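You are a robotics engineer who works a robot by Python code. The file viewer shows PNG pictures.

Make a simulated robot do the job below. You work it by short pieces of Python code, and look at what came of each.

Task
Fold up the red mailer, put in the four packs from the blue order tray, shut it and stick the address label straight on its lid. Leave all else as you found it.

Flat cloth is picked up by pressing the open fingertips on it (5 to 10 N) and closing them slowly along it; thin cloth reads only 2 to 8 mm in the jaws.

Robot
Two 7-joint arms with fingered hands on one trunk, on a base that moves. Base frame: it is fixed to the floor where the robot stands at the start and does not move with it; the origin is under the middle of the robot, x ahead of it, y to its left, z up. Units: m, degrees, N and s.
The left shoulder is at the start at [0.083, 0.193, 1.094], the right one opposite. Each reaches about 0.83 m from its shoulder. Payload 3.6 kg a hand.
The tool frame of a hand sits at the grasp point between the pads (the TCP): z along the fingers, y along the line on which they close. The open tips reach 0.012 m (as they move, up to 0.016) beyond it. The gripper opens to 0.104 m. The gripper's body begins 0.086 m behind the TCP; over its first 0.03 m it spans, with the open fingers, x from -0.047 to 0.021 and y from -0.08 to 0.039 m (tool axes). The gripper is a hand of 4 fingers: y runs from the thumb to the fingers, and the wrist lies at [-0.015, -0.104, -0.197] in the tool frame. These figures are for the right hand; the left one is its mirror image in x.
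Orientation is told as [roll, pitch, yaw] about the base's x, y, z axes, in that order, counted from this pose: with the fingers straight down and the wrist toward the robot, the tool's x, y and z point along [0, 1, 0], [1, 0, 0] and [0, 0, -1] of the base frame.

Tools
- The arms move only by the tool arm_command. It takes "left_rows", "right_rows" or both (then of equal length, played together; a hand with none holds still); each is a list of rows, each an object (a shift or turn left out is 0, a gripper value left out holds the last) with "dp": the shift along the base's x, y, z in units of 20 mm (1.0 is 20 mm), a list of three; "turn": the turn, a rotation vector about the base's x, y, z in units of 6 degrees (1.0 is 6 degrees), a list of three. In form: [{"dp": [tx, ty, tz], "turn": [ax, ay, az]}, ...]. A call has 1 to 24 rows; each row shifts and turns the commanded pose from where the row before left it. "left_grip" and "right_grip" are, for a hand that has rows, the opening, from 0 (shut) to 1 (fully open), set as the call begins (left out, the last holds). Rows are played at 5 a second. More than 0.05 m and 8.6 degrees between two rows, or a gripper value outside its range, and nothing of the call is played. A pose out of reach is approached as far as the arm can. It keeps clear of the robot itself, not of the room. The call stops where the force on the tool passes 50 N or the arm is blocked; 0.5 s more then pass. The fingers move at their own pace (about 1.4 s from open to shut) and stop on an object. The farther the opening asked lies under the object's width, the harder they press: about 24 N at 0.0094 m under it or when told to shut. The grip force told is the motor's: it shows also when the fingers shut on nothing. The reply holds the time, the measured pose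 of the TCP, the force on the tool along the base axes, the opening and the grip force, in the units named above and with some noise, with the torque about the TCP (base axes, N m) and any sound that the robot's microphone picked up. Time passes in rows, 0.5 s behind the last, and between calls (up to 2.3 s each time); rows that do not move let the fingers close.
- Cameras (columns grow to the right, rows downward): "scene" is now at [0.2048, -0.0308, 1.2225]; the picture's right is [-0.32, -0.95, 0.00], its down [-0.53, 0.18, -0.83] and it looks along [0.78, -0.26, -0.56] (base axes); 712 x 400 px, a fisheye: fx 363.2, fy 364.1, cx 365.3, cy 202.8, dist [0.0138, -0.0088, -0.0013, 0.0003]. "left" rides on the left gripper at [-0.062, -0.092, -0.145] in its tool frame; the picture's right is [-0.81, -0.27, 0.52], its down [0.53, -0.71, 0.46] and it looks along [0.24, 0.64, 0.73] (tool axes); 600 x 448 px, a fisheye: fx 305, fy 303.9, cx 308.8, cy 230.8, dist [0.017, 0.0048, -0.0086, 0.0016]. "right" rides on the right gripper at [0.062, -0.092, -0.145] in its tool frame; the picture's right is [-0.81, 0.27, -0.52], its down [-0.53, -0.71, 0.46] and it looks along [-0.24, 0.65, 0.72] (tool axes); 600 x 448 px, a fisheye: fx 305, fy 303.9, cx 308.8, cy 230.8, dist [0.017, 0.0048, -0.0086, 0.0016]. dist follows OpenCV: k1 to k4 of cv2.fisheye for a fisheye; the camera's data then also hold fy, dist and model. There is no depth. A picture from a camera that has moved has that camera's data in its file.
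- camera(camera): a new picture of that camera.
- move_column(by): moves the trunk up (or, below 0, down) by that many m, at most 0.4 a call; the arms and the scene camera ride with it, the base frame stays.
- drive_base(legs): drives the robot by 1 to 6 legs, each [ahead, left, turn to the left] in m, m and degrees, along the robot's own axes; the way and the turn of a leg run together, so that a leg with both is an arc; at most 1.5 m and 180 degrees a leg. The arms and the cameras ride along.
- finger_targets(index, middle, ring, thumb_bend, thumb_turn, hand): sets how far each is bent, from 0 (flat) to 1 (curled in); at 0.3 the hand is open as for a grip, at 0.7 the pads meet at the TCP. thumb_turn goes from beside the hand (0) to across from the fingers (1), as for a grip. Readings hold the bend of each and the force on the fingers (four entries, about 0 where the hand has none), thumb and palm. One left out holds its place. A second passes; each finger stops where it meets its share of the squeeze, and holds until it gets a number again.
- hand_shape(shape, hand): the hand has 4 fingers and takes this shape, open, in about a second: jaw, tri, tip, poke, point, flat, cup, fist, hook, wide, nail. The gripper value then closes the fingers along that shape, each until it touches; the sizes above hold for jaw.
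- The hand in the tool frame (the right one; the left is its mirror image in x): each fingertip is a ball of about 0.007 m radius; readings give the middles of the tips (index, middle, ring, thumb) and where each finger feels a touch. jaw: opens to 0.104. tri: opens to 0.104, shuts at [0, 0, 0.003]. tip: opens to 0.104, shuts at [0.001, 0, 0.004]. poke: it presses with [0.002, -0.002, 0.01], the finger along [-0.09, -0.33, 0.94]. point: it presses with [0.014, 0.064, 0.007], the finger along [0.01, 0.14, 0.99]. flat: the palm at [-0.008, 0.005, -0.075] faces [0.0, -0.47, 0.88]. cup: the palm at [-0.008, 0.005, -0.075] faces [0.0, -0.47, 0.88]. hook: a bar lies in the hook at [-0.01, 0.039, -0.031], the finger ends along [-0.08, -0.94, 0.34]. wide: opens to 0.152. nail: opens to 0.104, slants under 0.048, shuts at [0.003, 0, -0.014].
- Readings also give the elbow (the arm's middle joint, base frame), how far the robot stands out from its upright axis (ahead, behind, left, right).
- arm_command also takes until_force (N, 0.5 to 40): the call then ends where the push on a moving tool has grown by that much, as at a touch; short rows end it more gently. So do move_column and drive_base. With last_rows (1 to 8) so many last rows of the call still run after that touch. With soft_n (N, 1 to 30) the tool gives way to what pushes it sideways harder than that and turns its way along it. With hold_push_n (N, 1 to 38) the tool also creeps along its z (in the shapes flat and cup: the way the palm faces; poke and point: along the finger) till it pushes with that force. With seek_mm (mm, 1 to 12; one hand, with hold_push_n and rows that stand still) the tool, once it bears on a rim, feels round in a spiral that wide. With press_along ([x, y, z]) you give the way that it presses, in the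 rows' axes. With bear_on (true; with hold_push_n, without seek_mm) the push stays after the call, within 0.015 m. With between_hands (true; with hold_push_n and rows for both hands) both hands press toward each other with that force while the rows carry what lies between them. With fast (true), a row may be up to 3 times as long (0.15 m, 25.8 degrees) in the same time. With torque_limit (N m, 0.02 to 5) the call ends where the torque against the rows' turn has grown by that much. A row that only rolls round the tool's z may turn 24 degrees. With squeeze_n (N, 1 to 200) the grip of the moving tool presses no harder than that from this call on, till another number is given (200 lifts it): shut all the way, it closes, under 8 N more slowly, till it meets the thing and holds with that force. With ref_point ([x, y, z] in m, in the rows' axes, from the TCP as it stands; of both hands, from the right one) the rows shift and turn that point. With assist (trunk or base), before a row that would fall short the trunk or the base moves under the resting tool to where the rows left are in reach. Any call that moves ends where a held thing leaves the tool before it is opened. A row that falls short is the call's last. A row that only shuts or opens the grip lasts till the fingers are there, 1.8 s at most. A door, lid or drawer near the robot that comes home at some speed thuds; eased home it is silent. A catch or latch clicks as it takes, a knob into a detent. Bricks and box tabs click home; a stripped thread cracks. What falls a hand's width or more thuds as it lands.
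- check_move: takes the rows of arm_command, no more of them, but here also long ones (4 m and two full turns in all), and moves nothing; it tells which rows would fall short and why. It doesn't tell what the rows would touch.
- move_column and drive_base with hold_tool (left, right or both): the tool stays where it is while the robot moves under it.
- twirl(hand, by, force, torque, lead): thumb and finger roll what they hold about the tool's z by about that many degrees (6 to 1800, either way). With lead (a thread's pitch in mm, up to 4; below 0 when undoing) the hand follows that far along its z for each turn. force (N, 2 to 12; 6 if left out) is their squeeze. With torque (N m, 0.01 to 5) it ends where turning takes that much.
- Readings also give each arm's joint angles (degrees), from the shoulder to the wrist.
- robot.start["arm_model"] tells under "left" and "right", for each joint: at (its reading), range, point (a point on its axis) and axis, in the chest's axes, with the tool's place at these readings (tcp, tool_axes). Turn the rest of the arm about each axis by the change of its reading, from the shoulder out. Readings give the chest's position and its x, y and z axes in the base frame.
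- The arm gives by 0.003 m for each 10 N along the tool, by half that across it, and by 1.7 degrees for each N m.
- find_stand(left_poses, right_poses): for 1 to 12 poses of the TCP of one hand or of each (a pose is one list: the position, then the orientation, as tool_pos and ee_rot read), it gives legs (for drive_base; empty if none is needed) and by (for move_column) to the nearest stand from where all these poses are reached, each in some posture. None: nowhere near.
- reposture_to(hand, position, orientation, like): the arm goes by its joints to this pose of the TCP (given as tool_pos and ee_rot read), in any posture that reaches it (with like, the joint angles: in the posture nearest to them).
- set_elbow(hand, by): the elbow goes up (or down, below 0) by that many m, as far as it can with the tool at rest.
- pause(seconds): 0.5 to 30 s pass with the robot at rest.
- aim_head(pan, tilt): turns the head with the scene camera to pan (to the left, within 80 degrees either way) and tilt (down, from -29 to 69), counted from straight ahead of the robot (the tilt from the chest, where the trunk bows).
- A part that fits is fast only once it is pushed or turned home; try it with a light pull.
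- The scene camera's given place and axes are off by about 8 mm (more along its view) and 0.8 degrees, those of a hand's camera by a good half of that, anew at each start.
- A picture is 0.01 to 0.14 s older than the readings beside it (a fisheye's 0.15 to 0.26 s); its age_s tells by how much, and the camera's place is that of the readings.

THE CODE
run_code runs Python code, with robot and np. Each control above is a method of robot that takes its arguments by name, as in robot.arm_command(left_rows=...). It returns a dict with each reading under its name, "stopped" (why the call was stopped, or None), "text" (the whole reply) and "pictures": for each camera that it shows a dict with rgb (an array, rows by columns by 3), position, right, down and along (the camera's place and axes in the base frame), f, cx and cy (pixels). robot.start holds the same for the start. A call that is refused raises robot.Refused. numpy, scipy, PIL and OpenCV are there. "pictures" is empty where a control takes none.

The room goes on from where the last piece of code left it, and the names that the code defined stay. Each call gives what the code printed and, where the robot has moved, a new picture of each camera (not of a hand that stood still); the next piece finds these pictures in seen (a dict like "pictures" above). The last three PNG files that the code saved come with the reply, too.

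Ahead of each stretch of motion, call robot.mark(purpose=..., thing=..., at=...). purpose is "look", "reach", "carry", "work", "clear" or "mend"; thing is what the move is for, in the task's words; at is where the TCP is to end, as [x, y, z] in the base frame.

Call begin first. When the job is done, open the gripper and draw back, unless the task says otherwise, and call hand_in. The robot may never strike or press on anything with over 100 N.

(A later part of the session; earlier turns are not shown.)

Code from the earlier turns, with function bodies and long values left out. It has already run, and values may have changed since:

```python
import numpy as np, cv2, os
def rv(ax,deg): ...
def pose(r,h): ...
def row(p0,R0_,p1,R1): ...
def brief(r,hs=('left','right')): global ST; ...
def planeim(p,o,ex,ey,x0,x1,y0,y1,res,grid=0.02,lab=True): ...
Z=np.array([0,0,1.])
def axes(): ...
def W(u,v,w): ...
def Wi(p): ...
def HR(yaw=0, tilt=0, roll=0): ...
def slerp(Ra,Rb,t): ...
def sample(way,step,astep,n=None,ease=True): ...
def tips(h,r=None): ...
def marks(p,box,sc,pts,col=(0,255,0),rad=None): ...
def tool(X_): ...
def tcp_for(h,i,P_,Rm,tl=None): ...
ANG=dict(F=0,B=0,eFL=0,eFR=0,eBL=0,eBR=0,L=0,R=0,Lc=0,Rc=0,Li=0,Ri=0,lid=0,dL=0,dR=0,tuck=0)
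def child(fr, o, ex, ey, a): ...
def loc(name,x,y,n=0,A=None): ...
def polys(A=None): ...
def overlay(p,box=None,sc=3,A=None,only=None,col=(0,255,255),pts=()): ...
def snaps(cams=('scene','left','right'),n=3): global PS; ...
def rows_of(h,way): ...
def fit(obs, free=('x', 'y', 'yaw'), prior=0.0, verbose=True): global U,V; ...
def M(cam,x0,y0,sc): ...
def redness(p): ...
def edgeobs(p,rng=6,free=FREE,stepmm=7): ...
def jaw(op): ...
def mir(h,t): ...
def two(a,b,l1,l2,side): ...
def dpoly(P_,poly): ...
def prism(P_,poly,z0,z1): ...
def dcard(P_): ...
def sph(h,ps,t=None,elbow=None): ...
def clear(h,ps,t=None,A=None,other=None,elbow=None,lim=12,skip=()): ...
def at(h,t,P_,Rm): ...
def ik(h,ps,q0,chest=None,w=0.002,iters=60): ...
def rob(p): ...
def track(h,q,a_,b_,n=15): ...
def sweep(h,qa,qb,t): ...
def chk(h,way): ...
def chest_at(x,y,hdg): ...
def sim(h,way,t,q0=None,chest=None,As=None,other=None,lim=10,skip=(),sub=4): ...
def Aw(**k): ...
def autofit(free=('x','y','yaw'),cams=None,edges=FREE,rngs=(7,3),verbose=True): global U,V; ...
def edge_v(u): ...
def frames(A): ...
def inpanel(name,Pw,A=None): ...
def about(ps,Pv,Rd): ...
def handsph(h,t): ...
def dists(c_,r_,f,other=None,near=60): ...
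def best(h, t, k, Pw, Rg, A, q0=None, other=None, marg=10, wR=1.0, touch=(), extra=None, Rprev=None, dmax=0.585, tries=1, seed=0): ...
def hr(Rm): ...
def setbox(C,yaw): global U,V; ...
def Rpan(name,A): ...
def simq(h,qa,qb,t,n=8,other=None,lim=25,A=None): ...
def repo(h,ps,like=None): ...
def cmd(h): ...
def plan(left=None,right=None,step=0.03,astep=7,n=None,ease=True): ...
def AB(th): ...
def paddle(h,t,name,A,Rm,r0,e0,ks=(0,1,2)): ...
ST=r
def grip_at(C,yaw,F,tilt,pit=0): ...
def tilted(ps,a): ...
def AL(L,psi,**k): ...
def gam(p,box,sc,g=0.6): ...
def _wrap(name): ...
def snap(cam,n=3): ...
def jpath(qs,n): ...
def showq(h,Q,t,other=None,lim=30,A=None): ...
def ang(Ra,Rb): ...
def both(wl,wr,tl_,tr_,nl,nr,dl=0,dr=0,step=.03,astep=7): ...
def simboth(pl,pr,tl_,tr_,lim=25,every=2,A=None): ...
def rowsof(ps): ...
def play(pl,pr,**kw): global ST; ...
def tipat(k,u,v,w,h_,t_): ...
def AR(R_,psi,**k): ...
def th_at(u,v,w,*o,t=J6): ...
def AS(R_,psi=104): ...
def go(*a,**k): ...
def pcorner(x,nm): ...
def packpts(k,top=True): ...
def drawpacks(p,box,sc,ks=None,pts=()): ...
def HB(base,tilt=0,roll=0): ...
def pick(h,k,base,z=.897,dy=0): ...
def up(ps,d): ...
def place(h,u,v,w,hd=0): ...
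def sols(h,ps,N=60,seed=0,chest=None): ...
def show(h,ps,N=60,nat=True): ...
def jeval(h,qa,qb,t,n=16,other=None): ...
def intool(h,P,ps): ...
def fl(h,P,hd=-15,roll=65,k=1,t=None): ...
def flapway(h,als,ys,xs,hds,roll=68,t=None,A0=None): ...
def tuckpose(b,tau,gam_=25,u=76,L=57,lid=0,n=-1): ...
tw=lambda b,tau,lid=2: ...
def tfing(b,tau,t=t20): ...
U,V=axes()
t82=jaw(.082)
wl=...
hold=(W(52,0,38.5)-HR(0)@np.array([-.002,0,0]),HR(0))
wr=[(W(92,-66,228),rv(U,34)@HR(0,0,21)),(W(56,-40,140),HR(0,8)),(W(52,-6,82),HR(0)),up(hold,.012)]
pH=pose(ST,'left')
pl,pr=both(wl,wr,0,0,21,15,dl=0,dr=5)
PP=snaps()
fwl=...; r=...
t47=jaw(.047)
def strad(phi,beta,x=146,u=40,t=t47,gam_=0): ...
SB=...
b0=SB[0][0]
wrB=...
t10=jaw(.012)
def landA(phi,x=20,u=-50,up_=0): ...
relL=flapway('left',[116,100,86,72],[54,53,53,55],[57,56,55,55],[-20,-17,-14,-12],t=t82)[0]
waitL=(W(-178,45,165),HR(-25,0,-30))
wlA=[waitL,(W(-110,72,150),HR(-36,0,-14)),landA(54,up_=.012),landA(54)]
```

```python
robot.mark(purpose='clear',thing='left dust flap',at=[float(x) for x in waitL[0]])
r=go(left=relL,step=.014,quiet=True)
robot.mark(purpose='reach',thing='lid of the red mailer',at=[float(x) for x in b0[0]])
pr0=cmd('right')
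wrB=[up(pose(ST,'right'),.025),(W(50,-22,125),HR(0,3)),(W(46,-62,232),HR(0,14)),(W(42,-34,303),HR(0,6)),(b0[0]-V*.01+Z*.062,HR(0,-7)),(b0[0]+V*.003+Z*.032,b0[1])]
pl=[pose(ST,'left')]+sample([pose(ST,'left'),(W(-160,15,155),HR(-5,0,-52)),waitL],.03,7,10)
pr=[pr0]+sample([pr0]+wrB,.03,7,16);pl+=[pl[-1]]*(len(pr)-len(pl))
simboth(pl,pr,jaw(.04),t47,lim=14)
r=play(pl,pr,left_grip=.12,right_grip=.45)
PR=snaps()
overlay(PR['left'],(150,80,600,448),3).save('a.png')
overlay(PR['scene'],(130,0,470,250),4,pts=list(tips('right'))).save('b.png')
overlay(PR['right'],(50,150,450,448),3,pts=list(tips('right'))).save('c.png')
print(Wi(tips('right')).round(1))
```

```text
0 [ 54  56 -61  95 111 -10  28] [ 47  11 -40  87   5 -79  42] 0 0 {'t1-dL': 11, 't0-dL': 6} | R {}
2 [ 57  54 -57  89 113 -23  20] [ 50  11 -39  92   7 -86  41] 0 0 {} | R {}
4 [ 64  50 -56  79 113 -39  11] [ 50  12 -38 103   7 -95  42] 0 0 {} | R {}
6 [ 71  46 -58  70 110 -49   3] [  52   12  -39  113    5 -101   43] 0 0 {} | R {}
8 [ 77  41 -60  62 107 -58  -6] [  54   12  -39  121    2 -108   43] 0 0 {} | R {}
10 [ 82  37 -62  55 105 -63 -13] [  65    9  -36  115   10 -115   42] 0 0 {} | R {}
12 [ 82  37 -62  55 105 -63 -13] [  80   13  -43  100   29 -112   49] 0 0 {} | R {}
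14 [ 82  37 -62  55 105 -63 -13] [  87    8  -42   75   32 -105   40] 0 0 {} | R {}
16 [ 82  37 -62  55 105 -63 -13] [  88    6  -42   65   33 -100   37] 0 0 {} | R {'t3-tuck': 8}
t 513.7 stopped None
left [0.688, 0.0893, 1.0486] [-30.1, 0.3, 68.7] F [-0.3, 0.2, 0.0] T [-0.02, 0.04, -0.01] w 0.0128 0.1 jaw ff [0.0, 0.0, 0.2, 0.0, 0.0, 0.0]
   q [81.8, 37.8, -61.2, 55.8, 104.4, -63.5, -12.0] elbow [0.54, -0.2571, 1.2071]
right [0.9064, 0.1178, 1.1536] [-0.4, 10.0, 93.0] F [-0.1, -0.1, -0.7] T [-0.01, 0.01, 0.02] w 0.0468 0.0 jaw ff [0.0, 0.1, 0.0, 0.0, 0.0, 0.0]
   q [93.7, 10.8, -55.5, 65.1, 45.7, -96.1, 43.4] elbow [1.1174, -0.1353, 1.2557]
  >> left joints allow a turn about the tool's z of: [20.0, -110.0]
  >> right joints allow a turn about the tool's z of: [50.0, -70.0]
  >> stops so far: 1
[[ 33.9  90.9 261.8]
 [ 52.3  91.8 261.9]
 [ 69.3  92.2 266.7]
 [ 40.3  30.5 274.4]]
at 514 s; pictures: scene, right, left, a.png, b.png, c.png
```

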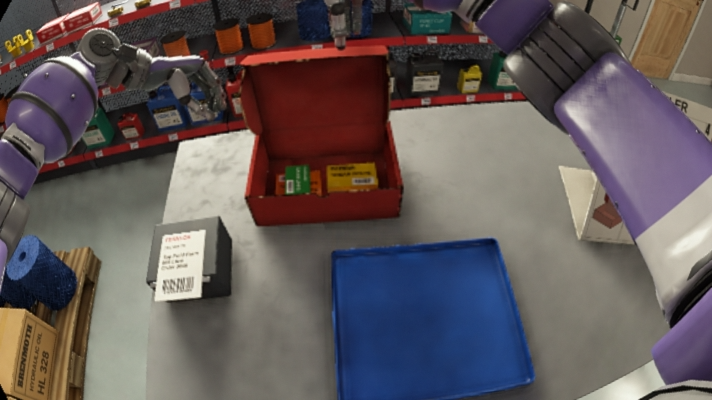

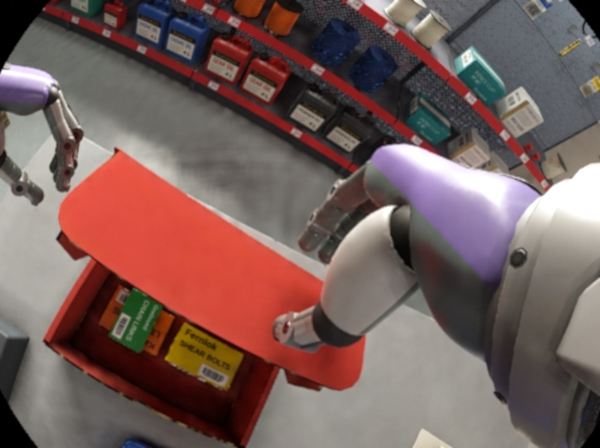

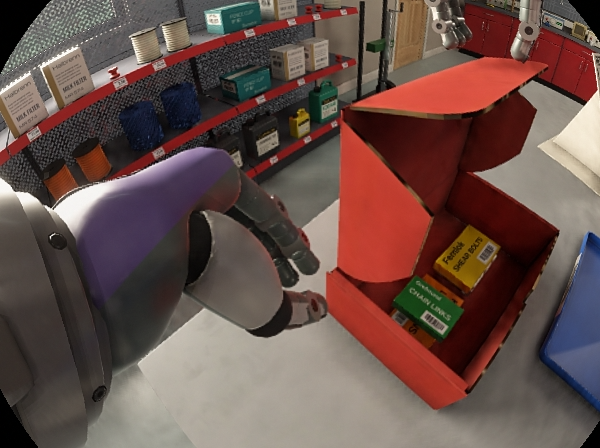

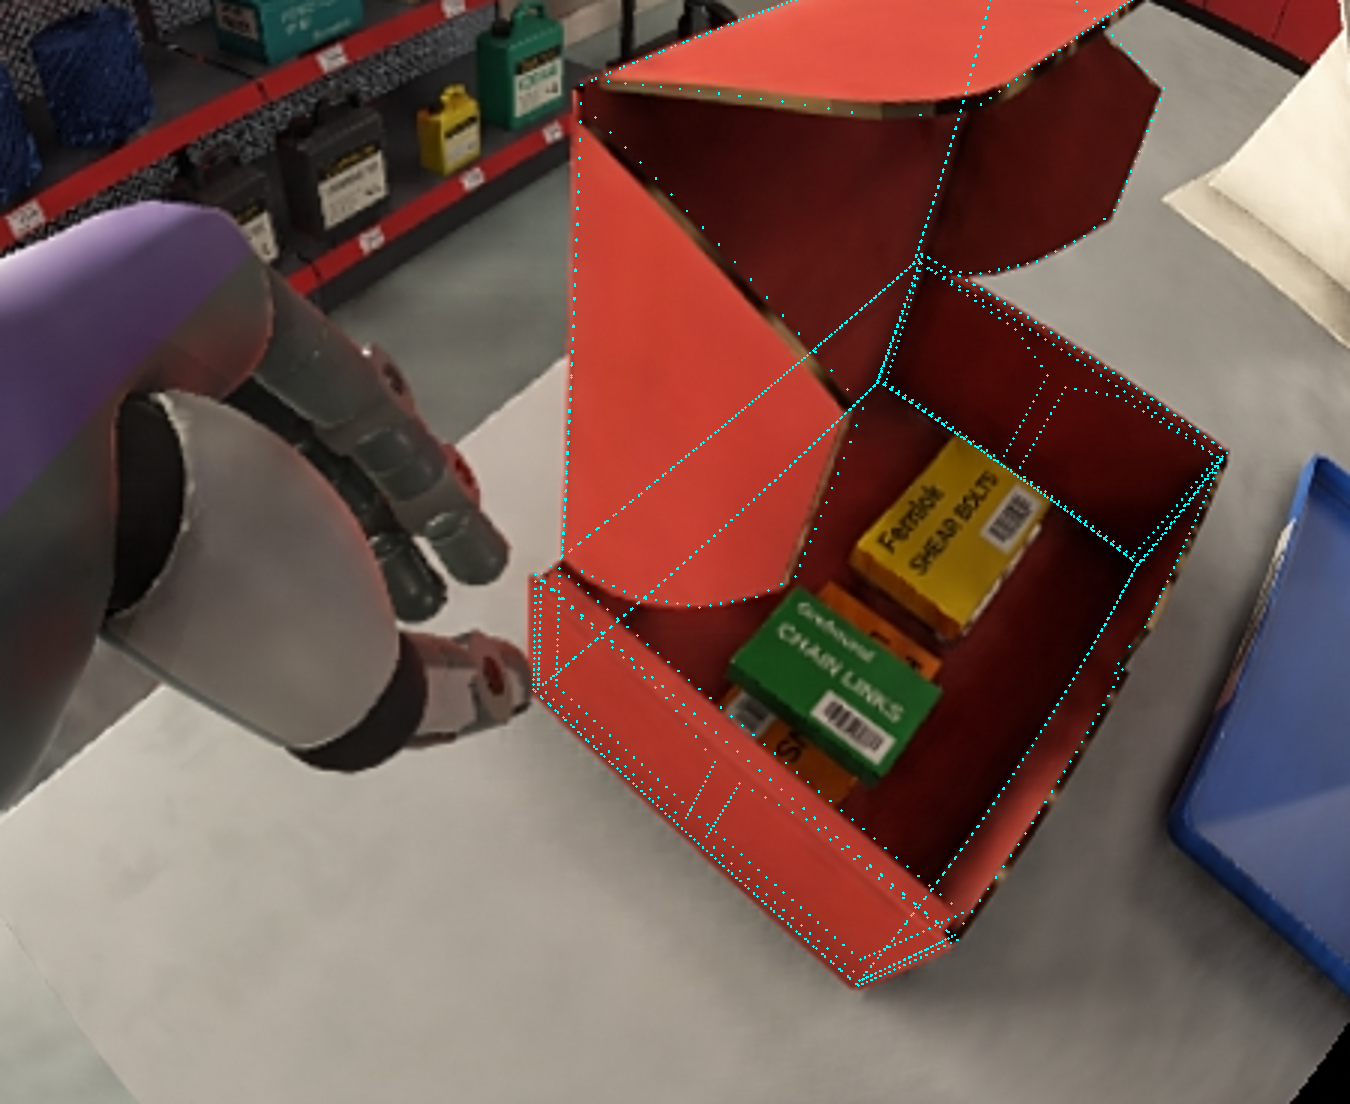

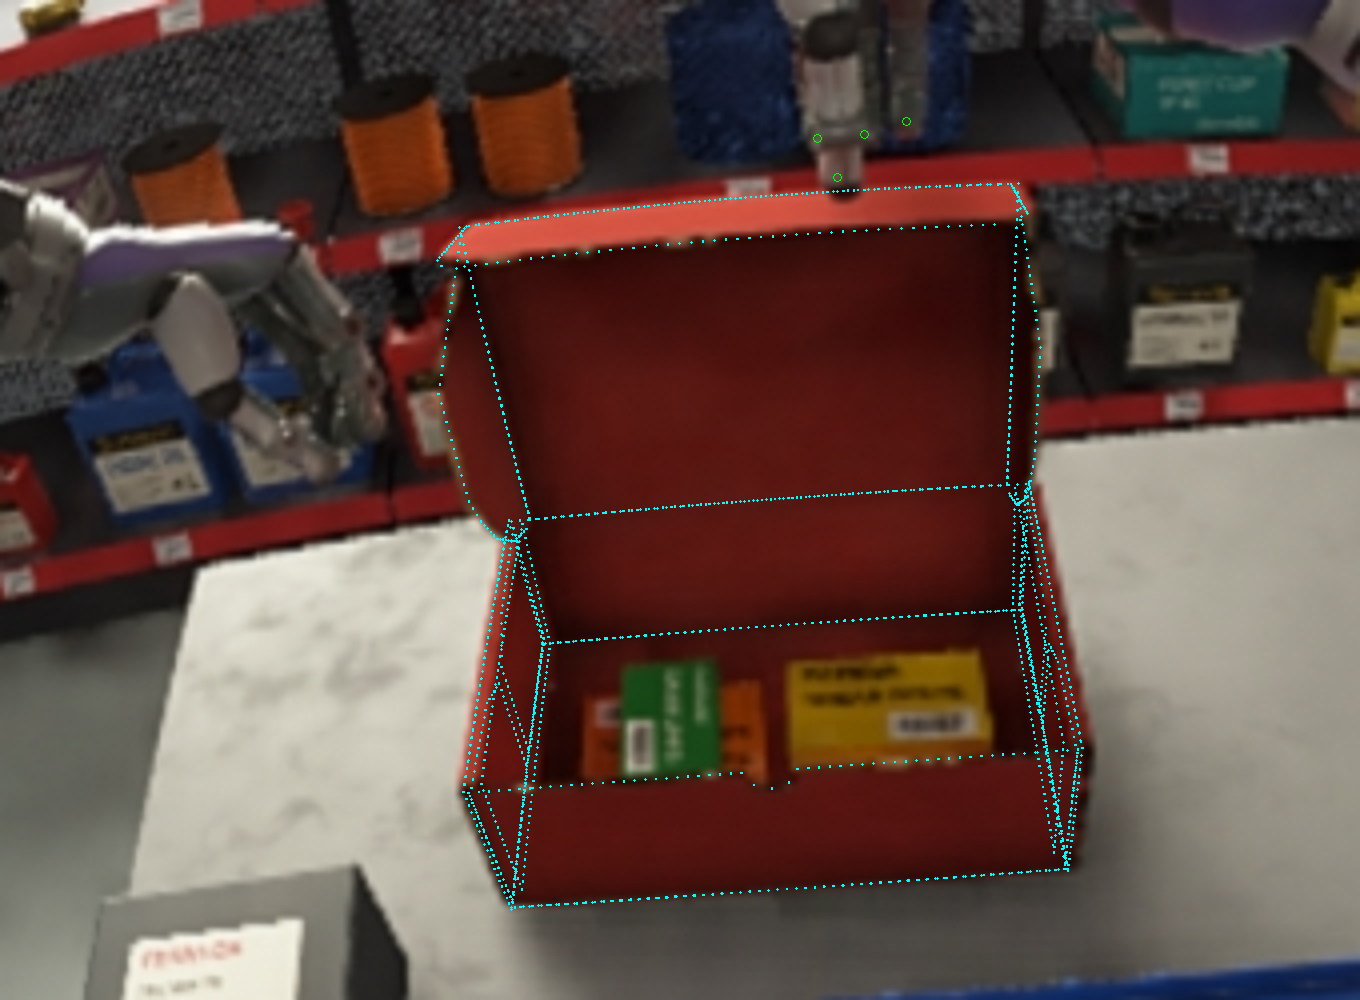

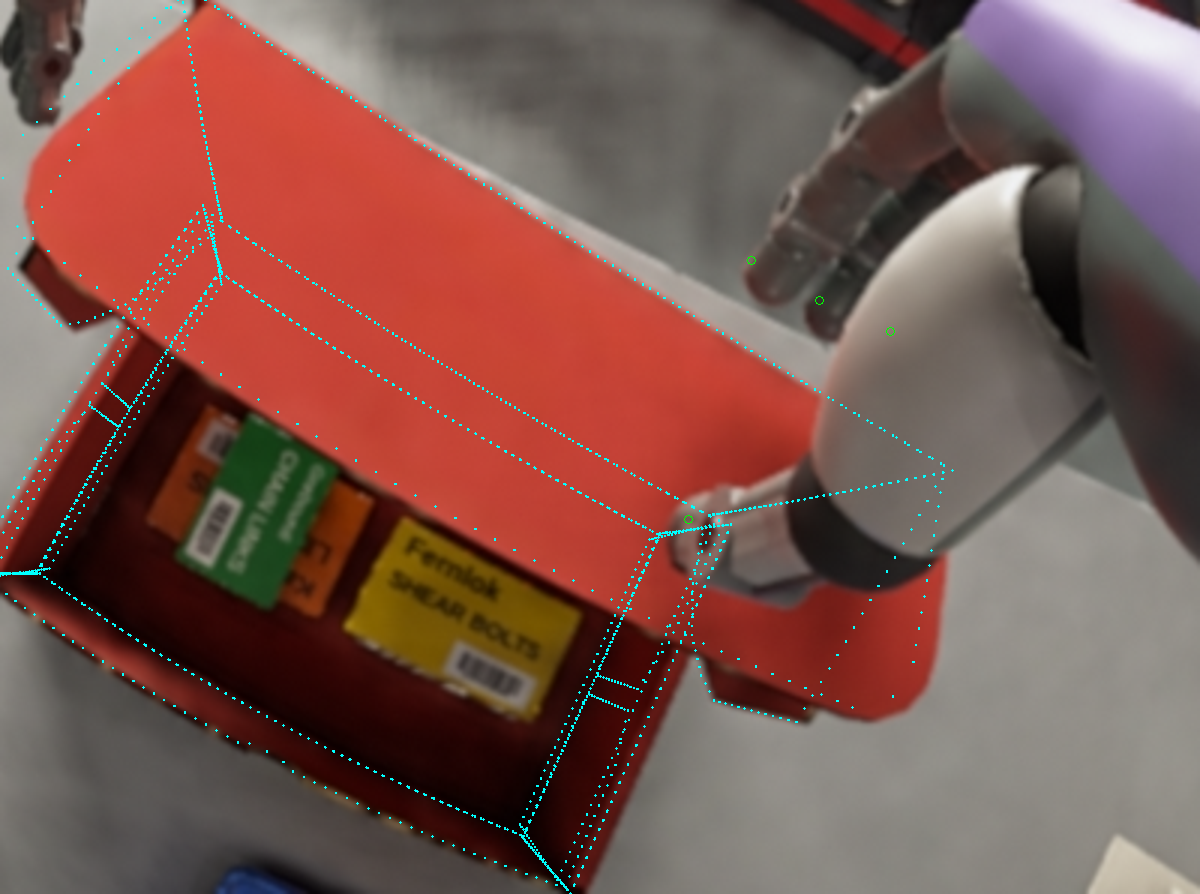

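```python
robot.mark(purpose='work',thing='shut the lid of the red mailer',at=[float(x) for x in SB[-1][0][0]])
wB=[(b0[0]+V*.004+Z*.016,b0[1]),(b0[0]+V*.001,b0[1])]+[strad(*a)[0] for a in ((10,98,147),(20,95,146),(30,93,146))]
r=go(right=wB,step=.011,astep=5,until_force=8,still=1)
PS1=snaps()
A=Aw(lid=30,tuck=93)
overlay(PS1['left'],(250,60,600,448),3,A=A,pts=list(tips('right'))).save('a.png')
overlay(PS1['scene'],(190,0,470,250),4,A=A,pts=list(tips('right'))).save('b.png')
```

```text
t 518.9 stopped None
right [0.911, 0.0391, 1.0942] [0.2, -12.7, 93.5] F [-0.2, 0.6, 1.4] T [0.0, 0.0, -0.03] w 0.0473 0.1 jaw ff [1.0, 0.6, 0.0, 0.0, 1.3, 0.0]
   q [75.9, 26.0, -63.1, 111.0, 22.9, -94.9, 66.7] elbow [1.2022, -0.1685, 1.1696]
  >> right_touch: [[0.0058, 0.025, 0.0061], [-0.0117, 0.0243, 0.0057], -, [0.0022, -0.0336, 0.011]]
  >> right joints allow a turn about the tool's z of: [30.0, -220.0]
  >> stops so far: 1
at 519 s; pictures: scene, right, a.png, b.png
```

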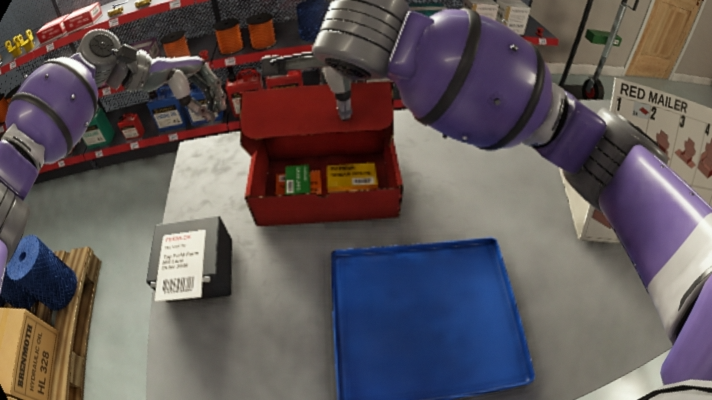

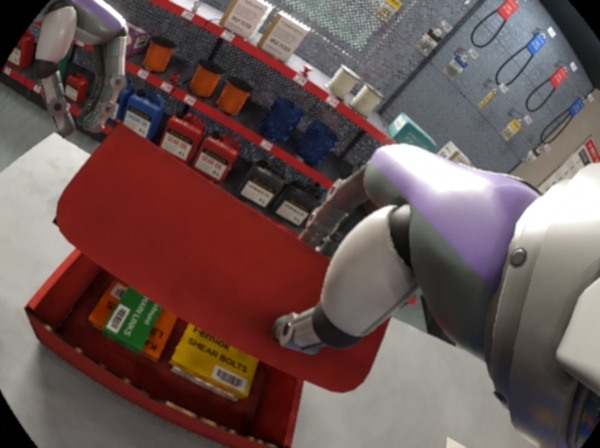

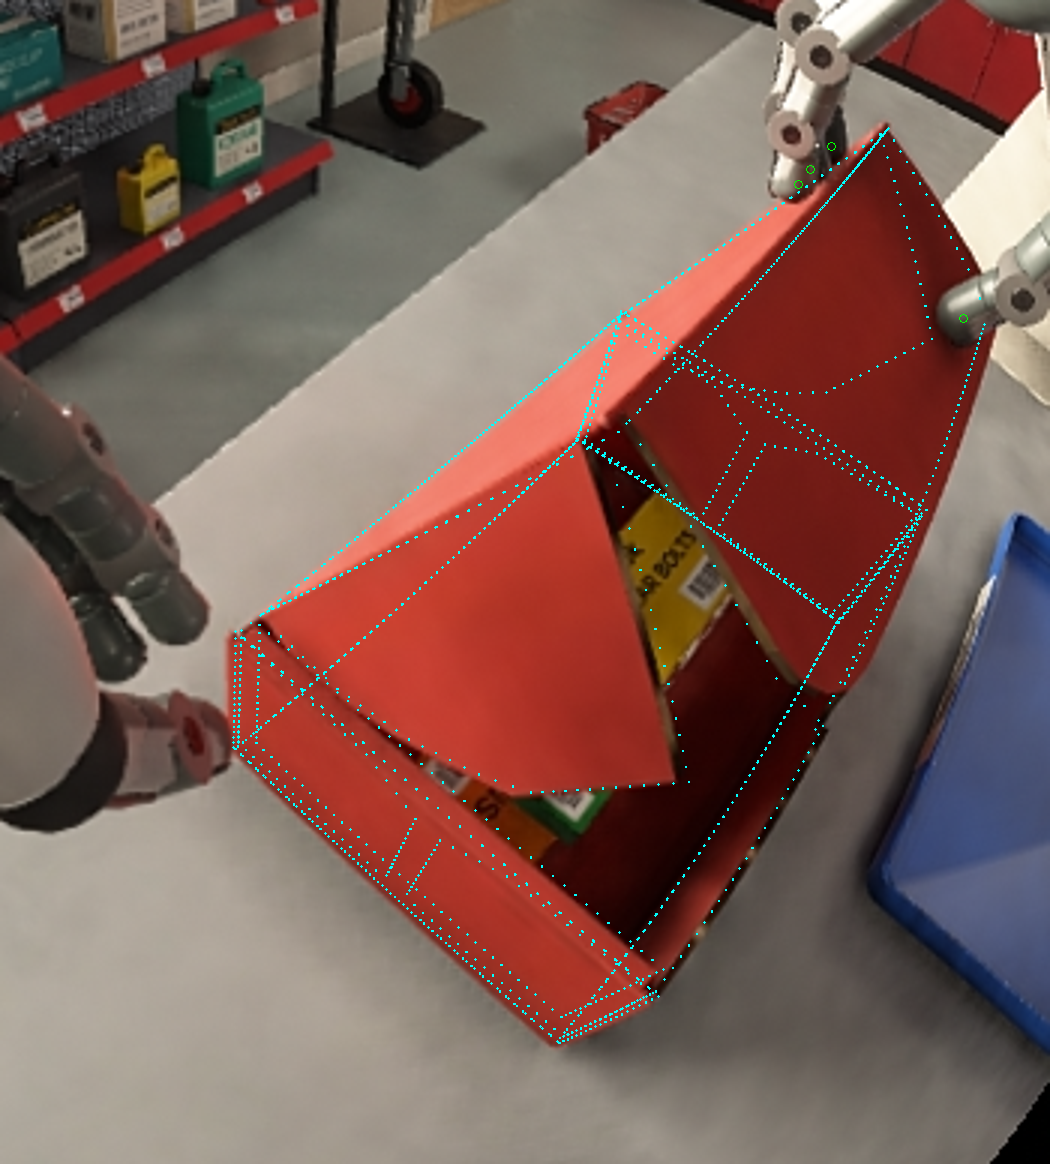

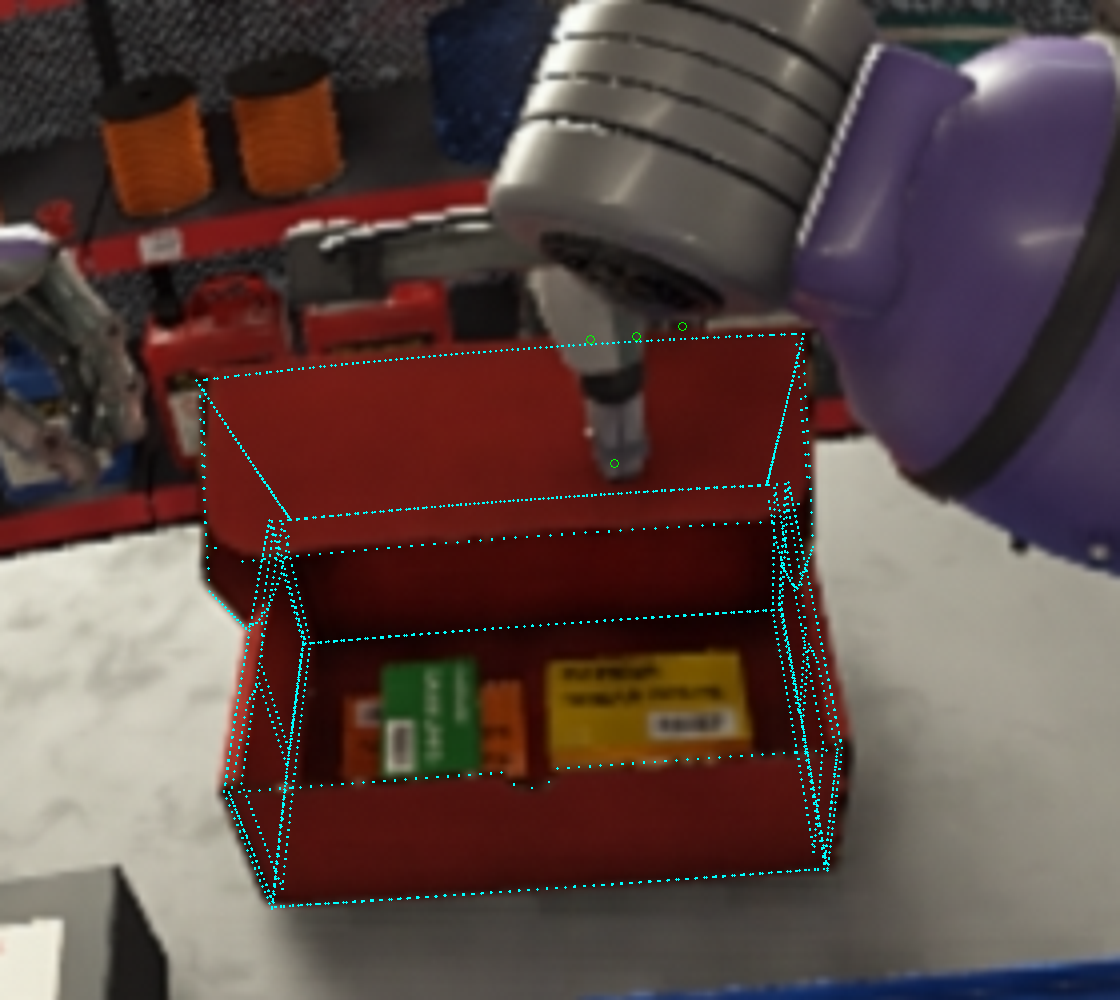

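```python
wB=[strad(*a)[0] for a in ((38,91,146),(46,90,145),(54,90,145))]
wA=[(W(-135,72,160),HR(-33,0,-18)),(W(-75,78,138),HR(-40,0,-8)),landA(54,up_=.011)]
pl,pr=both(wA,wB,0,0,8,7,dl=3,dr=0)
for i,(a,b) in enumerate(zip(pl,pr)):
    ph_=30+24*min(1,i/7);print(i,clear('left',a,t10,A=Aw(lid=ph_,tuck=90),other=sph('right',b,t47),lim=15))
r=play(pl,pr)
PS2=snaps()
A=Aw(lid=54,tuck=90)
overlay(PS2['left'],(200,100,600,448),3,A=A,pts=list(tips('right'))+list(tips('left'))).save('a.png')
overlay(PS2['scene'],(190,0,470,250),4,A=A,pts=list(tips('right'))).save('b.png')
print(inpanel('lid',tips('left'),A).round(1))
```

```text
0 {}
1 {}
2 {}
3 {}
4 {}
5 {}
6 {}
7 {}
8 {}
9 {}
10 {'t3-lid': 14}
11 {'t3-lid': 9}
t 521.6 stopped None
left [0.8234, 0.1304, 0.9993] [-5.8, 0.0, 51.3] F [0.2, -0.2, -0.3] T [-0.01, -0.03, 0.01] w 0.0128 0.2 jaw ff [0.1, 0.1, 0.0, 0.1, 0.0, 0.1]
   q [85.6, 17.4, -72.2, 50.4, 85.5, -54.7, -17.5] elbow [0.6348, -0.201, 1.2093]
right [0.9112, -0.0008, 1.0452] [-0.2, -33.2, 93.3] F [0.8, -0.6, 1.5] T [-0.04, -0.03, 0.03] w 0.0462 0.1 jaw ff [1.1, 0.4, 0.1, 0.1, 1.5, 0.0]
   q [64.6, 30.4, -78.4, 122.9, -12.5, -92.6, 80.6] elbow [1.2239, -0.2086, 1.1192]
  >> right_touch: [[0.0063, 0.0252, 0.0067], [-0.011, 0.0243, 0.0056], -, [0.0002, -0.0312, 0.0092]]
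  >> left joints allow a turn about the tool's z of: [20.0, -100.0]
  >> right joints allow a turn about the tool's z of: [80.0, -100.0]
  >> stops so far: 1
[[-28.6  15.4 -26.3]
 [-39.1   4.4 -32.3]
 [-53.7  -3.3 -40.6]
 [-51.1  27.7 -17.9]]
at 522 s; pictures: scene, right, left, a.png, b.png
```

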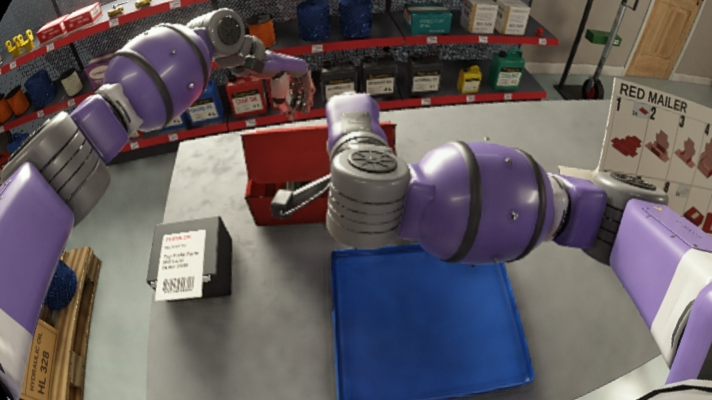

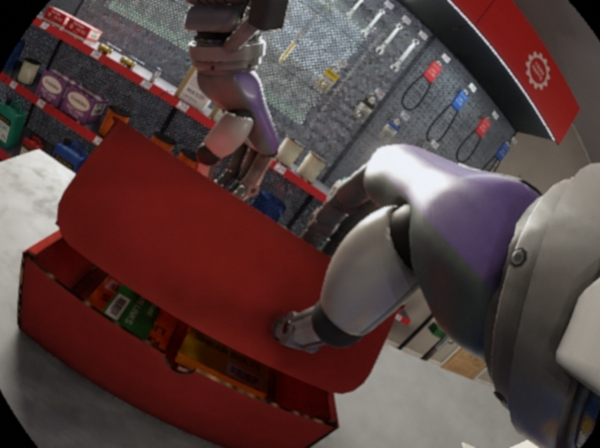

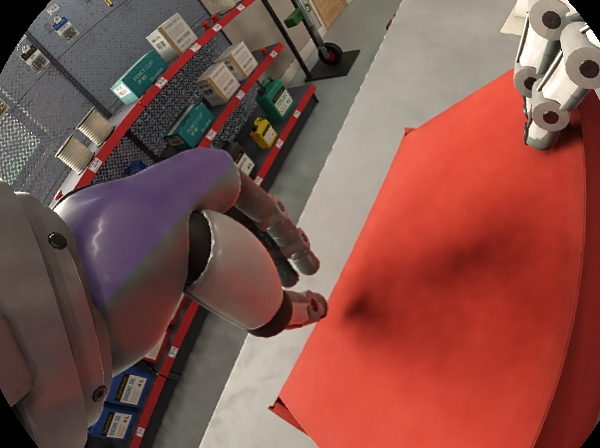

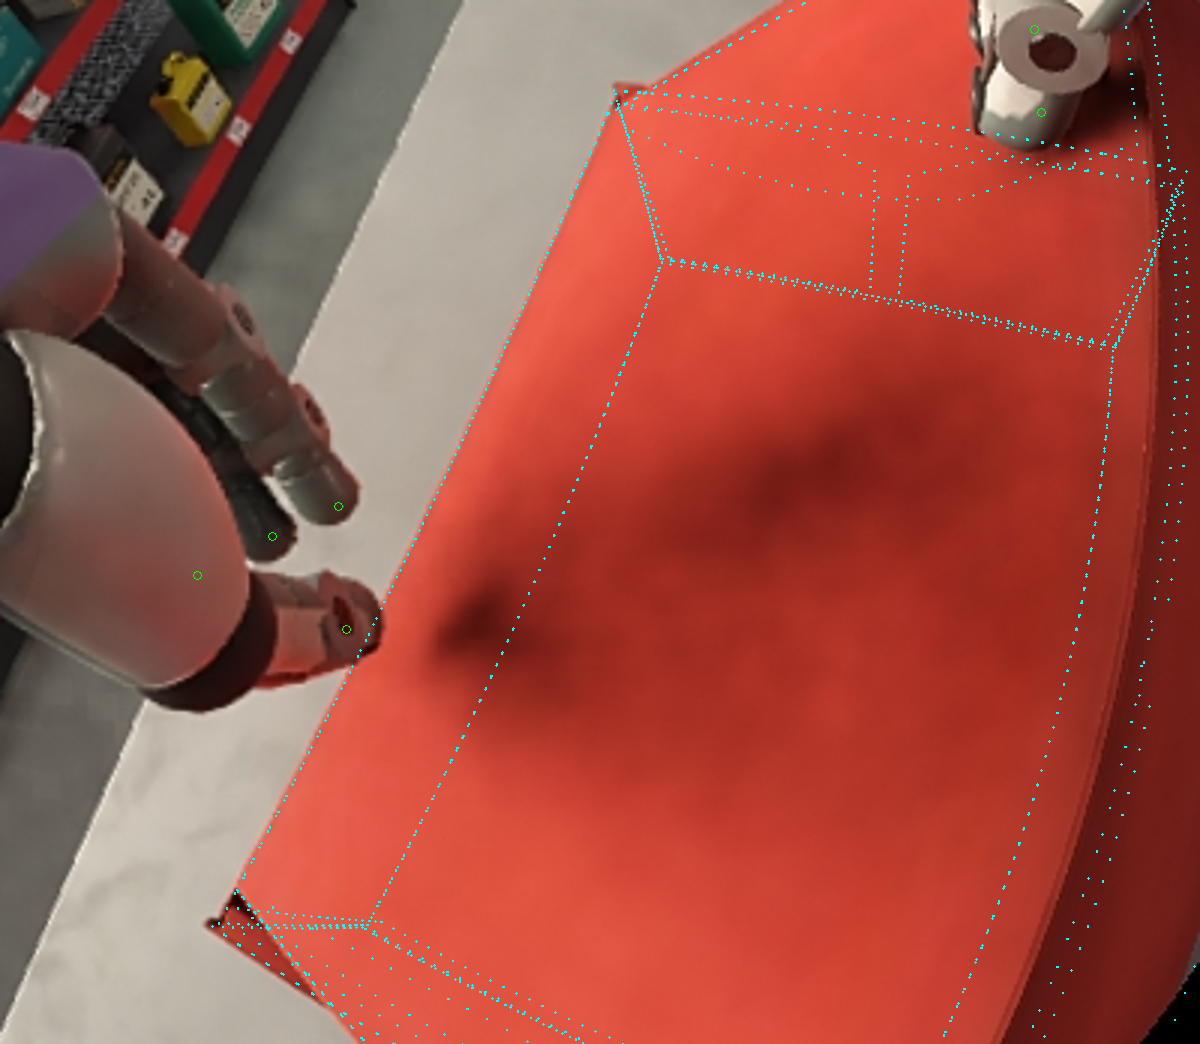

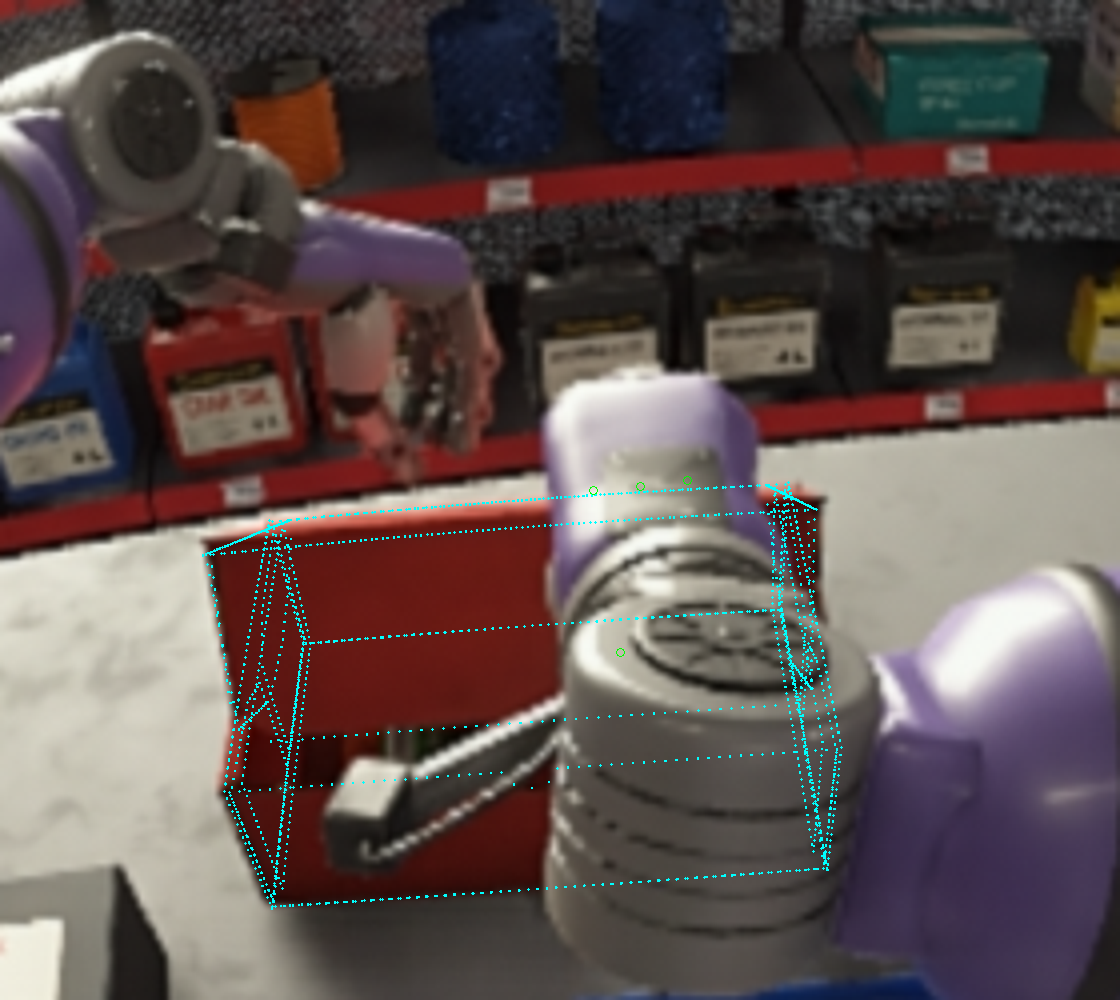

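```python
robot.mark(purpose='work',thing='hold the red mailer down at its hinge',at=[float(x) for x in landA(54)[0]])
r=go(left=[landA(54,up_=-.003)],step=.003,until_force=2,ease=False)
r=robot.arm_command(left_rows=[{'dp':[0,0,0]}]*3,hold_push_n=5,bear_on=True);brief(r)
print(inpanel('lid',tips('left'),Aw(lid=53)).round(1))
```

```text
t 523.7 stopped stopped in row 6 (left hand): the force on the tool changed by as much as was asked; the commanded pose now lies on the row's line, as far along as the tool got
left [0.8225, 0.1346, 0.9855] [-6.2, -0.3, 51.3] F [0.8, 0.7, 0.0] T [-0.03, 0.0, 0.07] w 0.0147 0.0 jaw ff [0.0, 0.1, 0.0, 0.0, 0.5, 0.1]
   q [84.4, 16.0, -71.3, 47.1, 86.1, -53.8, -20.3] elbow [0.6438, -0.1978, 1.2041]
  >> left_touch: [-, -, -, [-0.0028, -0.0173, 0.0116]]
  >> right_touch: [[0.0064, 0.0235, 0.0062], -, -, [-0.0003, -0.0306, 0.0106]]
  >> left joints allow a turn about the tool's z of: [10.0, -100.0]
  >> stops so far: 1
  >> stopped in row 6 (left hand): the force on the tool changed by as much as was asked; the commanded pose now lies on the row's line, as far along as the tool got
t 524.8 stopped None
left [0.8224, 0.1345, 0.9854] [-6.2, -0.4, 51.3] F [-0.5, 1.0, 5.1] T [-0.04, 0.05, -0.04] w 0.013 0.1 jaw ff [0.0, 0.1, 0.0, 0.0, 5.2, 0.1]
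   q [84.3, 15.9, -71.2, 47.0, 86.1, -53.7, -20.4] elbow [0.6438, -0.1978, 1.2041]
right [0.9129, -0.003, 1.0446] [-0.4, -33.0, 93.2] F [-0.5, -1.4, 0.1] T [-0.05, -0.01, 0.03] w 0.0478 0.0 jaw ff [0.3, 0.4, 0.0, 0.0, 1.4, 0.0]
   q [64.6, 30.4, -78.4, 123.1, -12.5, -92.8, 80.5] elbow [1.2239, -0.2086, 1.1192]
  >> left_touch: [-, -, -, [-0.0027, -0.0159, 0.0119]]
  >> right_touch: [-, [-0.0104, 0.0239, 0.0054], -, [0.001, -0.0325, 0.0112]]
  >> left joints allow a turn about the tool's z of: [10.0, -100.0]
  >> stops so far: 1
[[-29.3   4.3 -17.5]
 [-39.8  -6.6 -23.7]
 [-54.4 -14.3 -32. ]
 [-51.2  15.8  -8.5]]
at 525 s; pictures: scene, left
```

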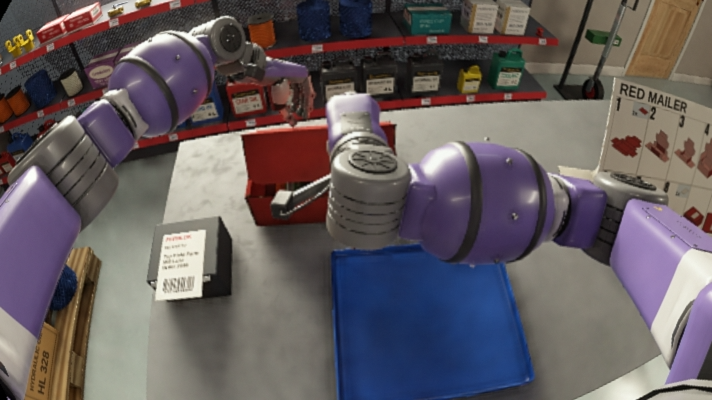

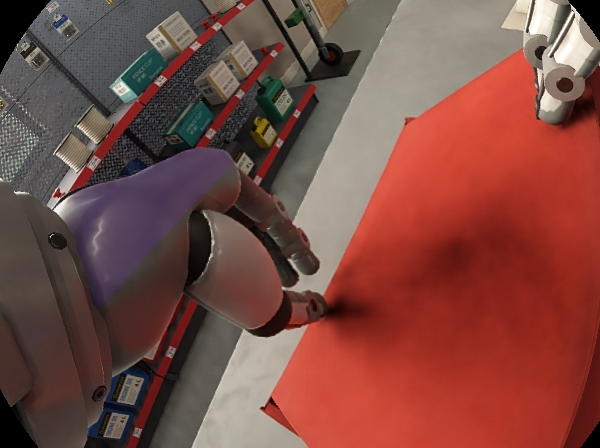

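```python
robot.mark(purpose='work',thing='tuck the lid of the red mailer in',at=[float(x) for x in SB[-1][0][0]])
wB=[strad(*a)[0] for a in ((57.5,99,145),(61,108,145))]
r=go(right=wB,step=.006,astep=5,still=2);brief(r,['left'])
PS3=snaps()
A=Aw(lid=60,tuck=107)
overlay(PS3['right'],(0,100,420,448),3,A=A,pts=list(tips('right'))).save('a.png')
gam(PS3['right'],(0,100,420,448),3,.55).save('c.png')
overlay(PS3['scene'],(220,100,420,240),6,A=A,pts=list(tips('right'))).save('b.png')
print(Wi(tips('right')).round(1),inpanel('tuck',tips('right'),A).round(1))
```

```text
t 526.9 stopped None
right [0.9114, -0.006, 1.0211] [0.2, -55.6, 93.4] F [0.5, -2.1, 1.2] T [-0.08, -0.02, -0.02] w 0.0477 0.0 jaw ff [0.1, 0.0, 0.0, 0.0, 2.6, 0.0]
   q [57.3, 30.3, -90.5, 114.4, -48.2, -88.9, 94.7] elbow [1.2282, -0.2349, 1.0884]
  >> left_touch: [-, -, -, [-0.0039, -0.018, 0.013]]
  >> right_touch: [-, -, -, [-0.0036, -0.0319, 0.0096]]
  >> right joints allow a turn about the tool's z of: [140.0, -320.0]
  >> stops so far: 1
t 526.9 stopped None
left [0.8224, 0.1351, 0.9855] [-6.2, -0.4, 51.3] F [-1.3, 1.9, 3.5] T [-0.06, 0.06, -0.02] w 0.0134 0.1 jaw ff [0.1, 0.0, 0.0, 0.0, 5.0, 0.0]
   q [84.1, 15.8, -71.2, 46.7, 86.1, -53.6, -20.7] elbow [0.6455, -0.2006, 1.2015]
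  >> left_touch: [-, -, -, [-0.0039, -0.018, 0.013]]
  >> right_touch: [-, -, -, [-0.0036, -0.0319, 0.0096]]
  >> right joints allow a turn about the tool's z of: [140.0, -320.0]
  >> stops so far: 1
[[ 32.9 -41.1 162.4]
 [ 49.6 -41.5 161.2]
 [ 67.  -44.7 164.3]
 [ 38.9 -77.4 112. ]] [[32.9 -3.3 14.7]
 [49.6 -2.  14.6]
 [67.  -4.4 10.8]
 [38.9 54.  -9.3]]
at 527 s; pictures: scene, right, a.png, c.png, b.png
```

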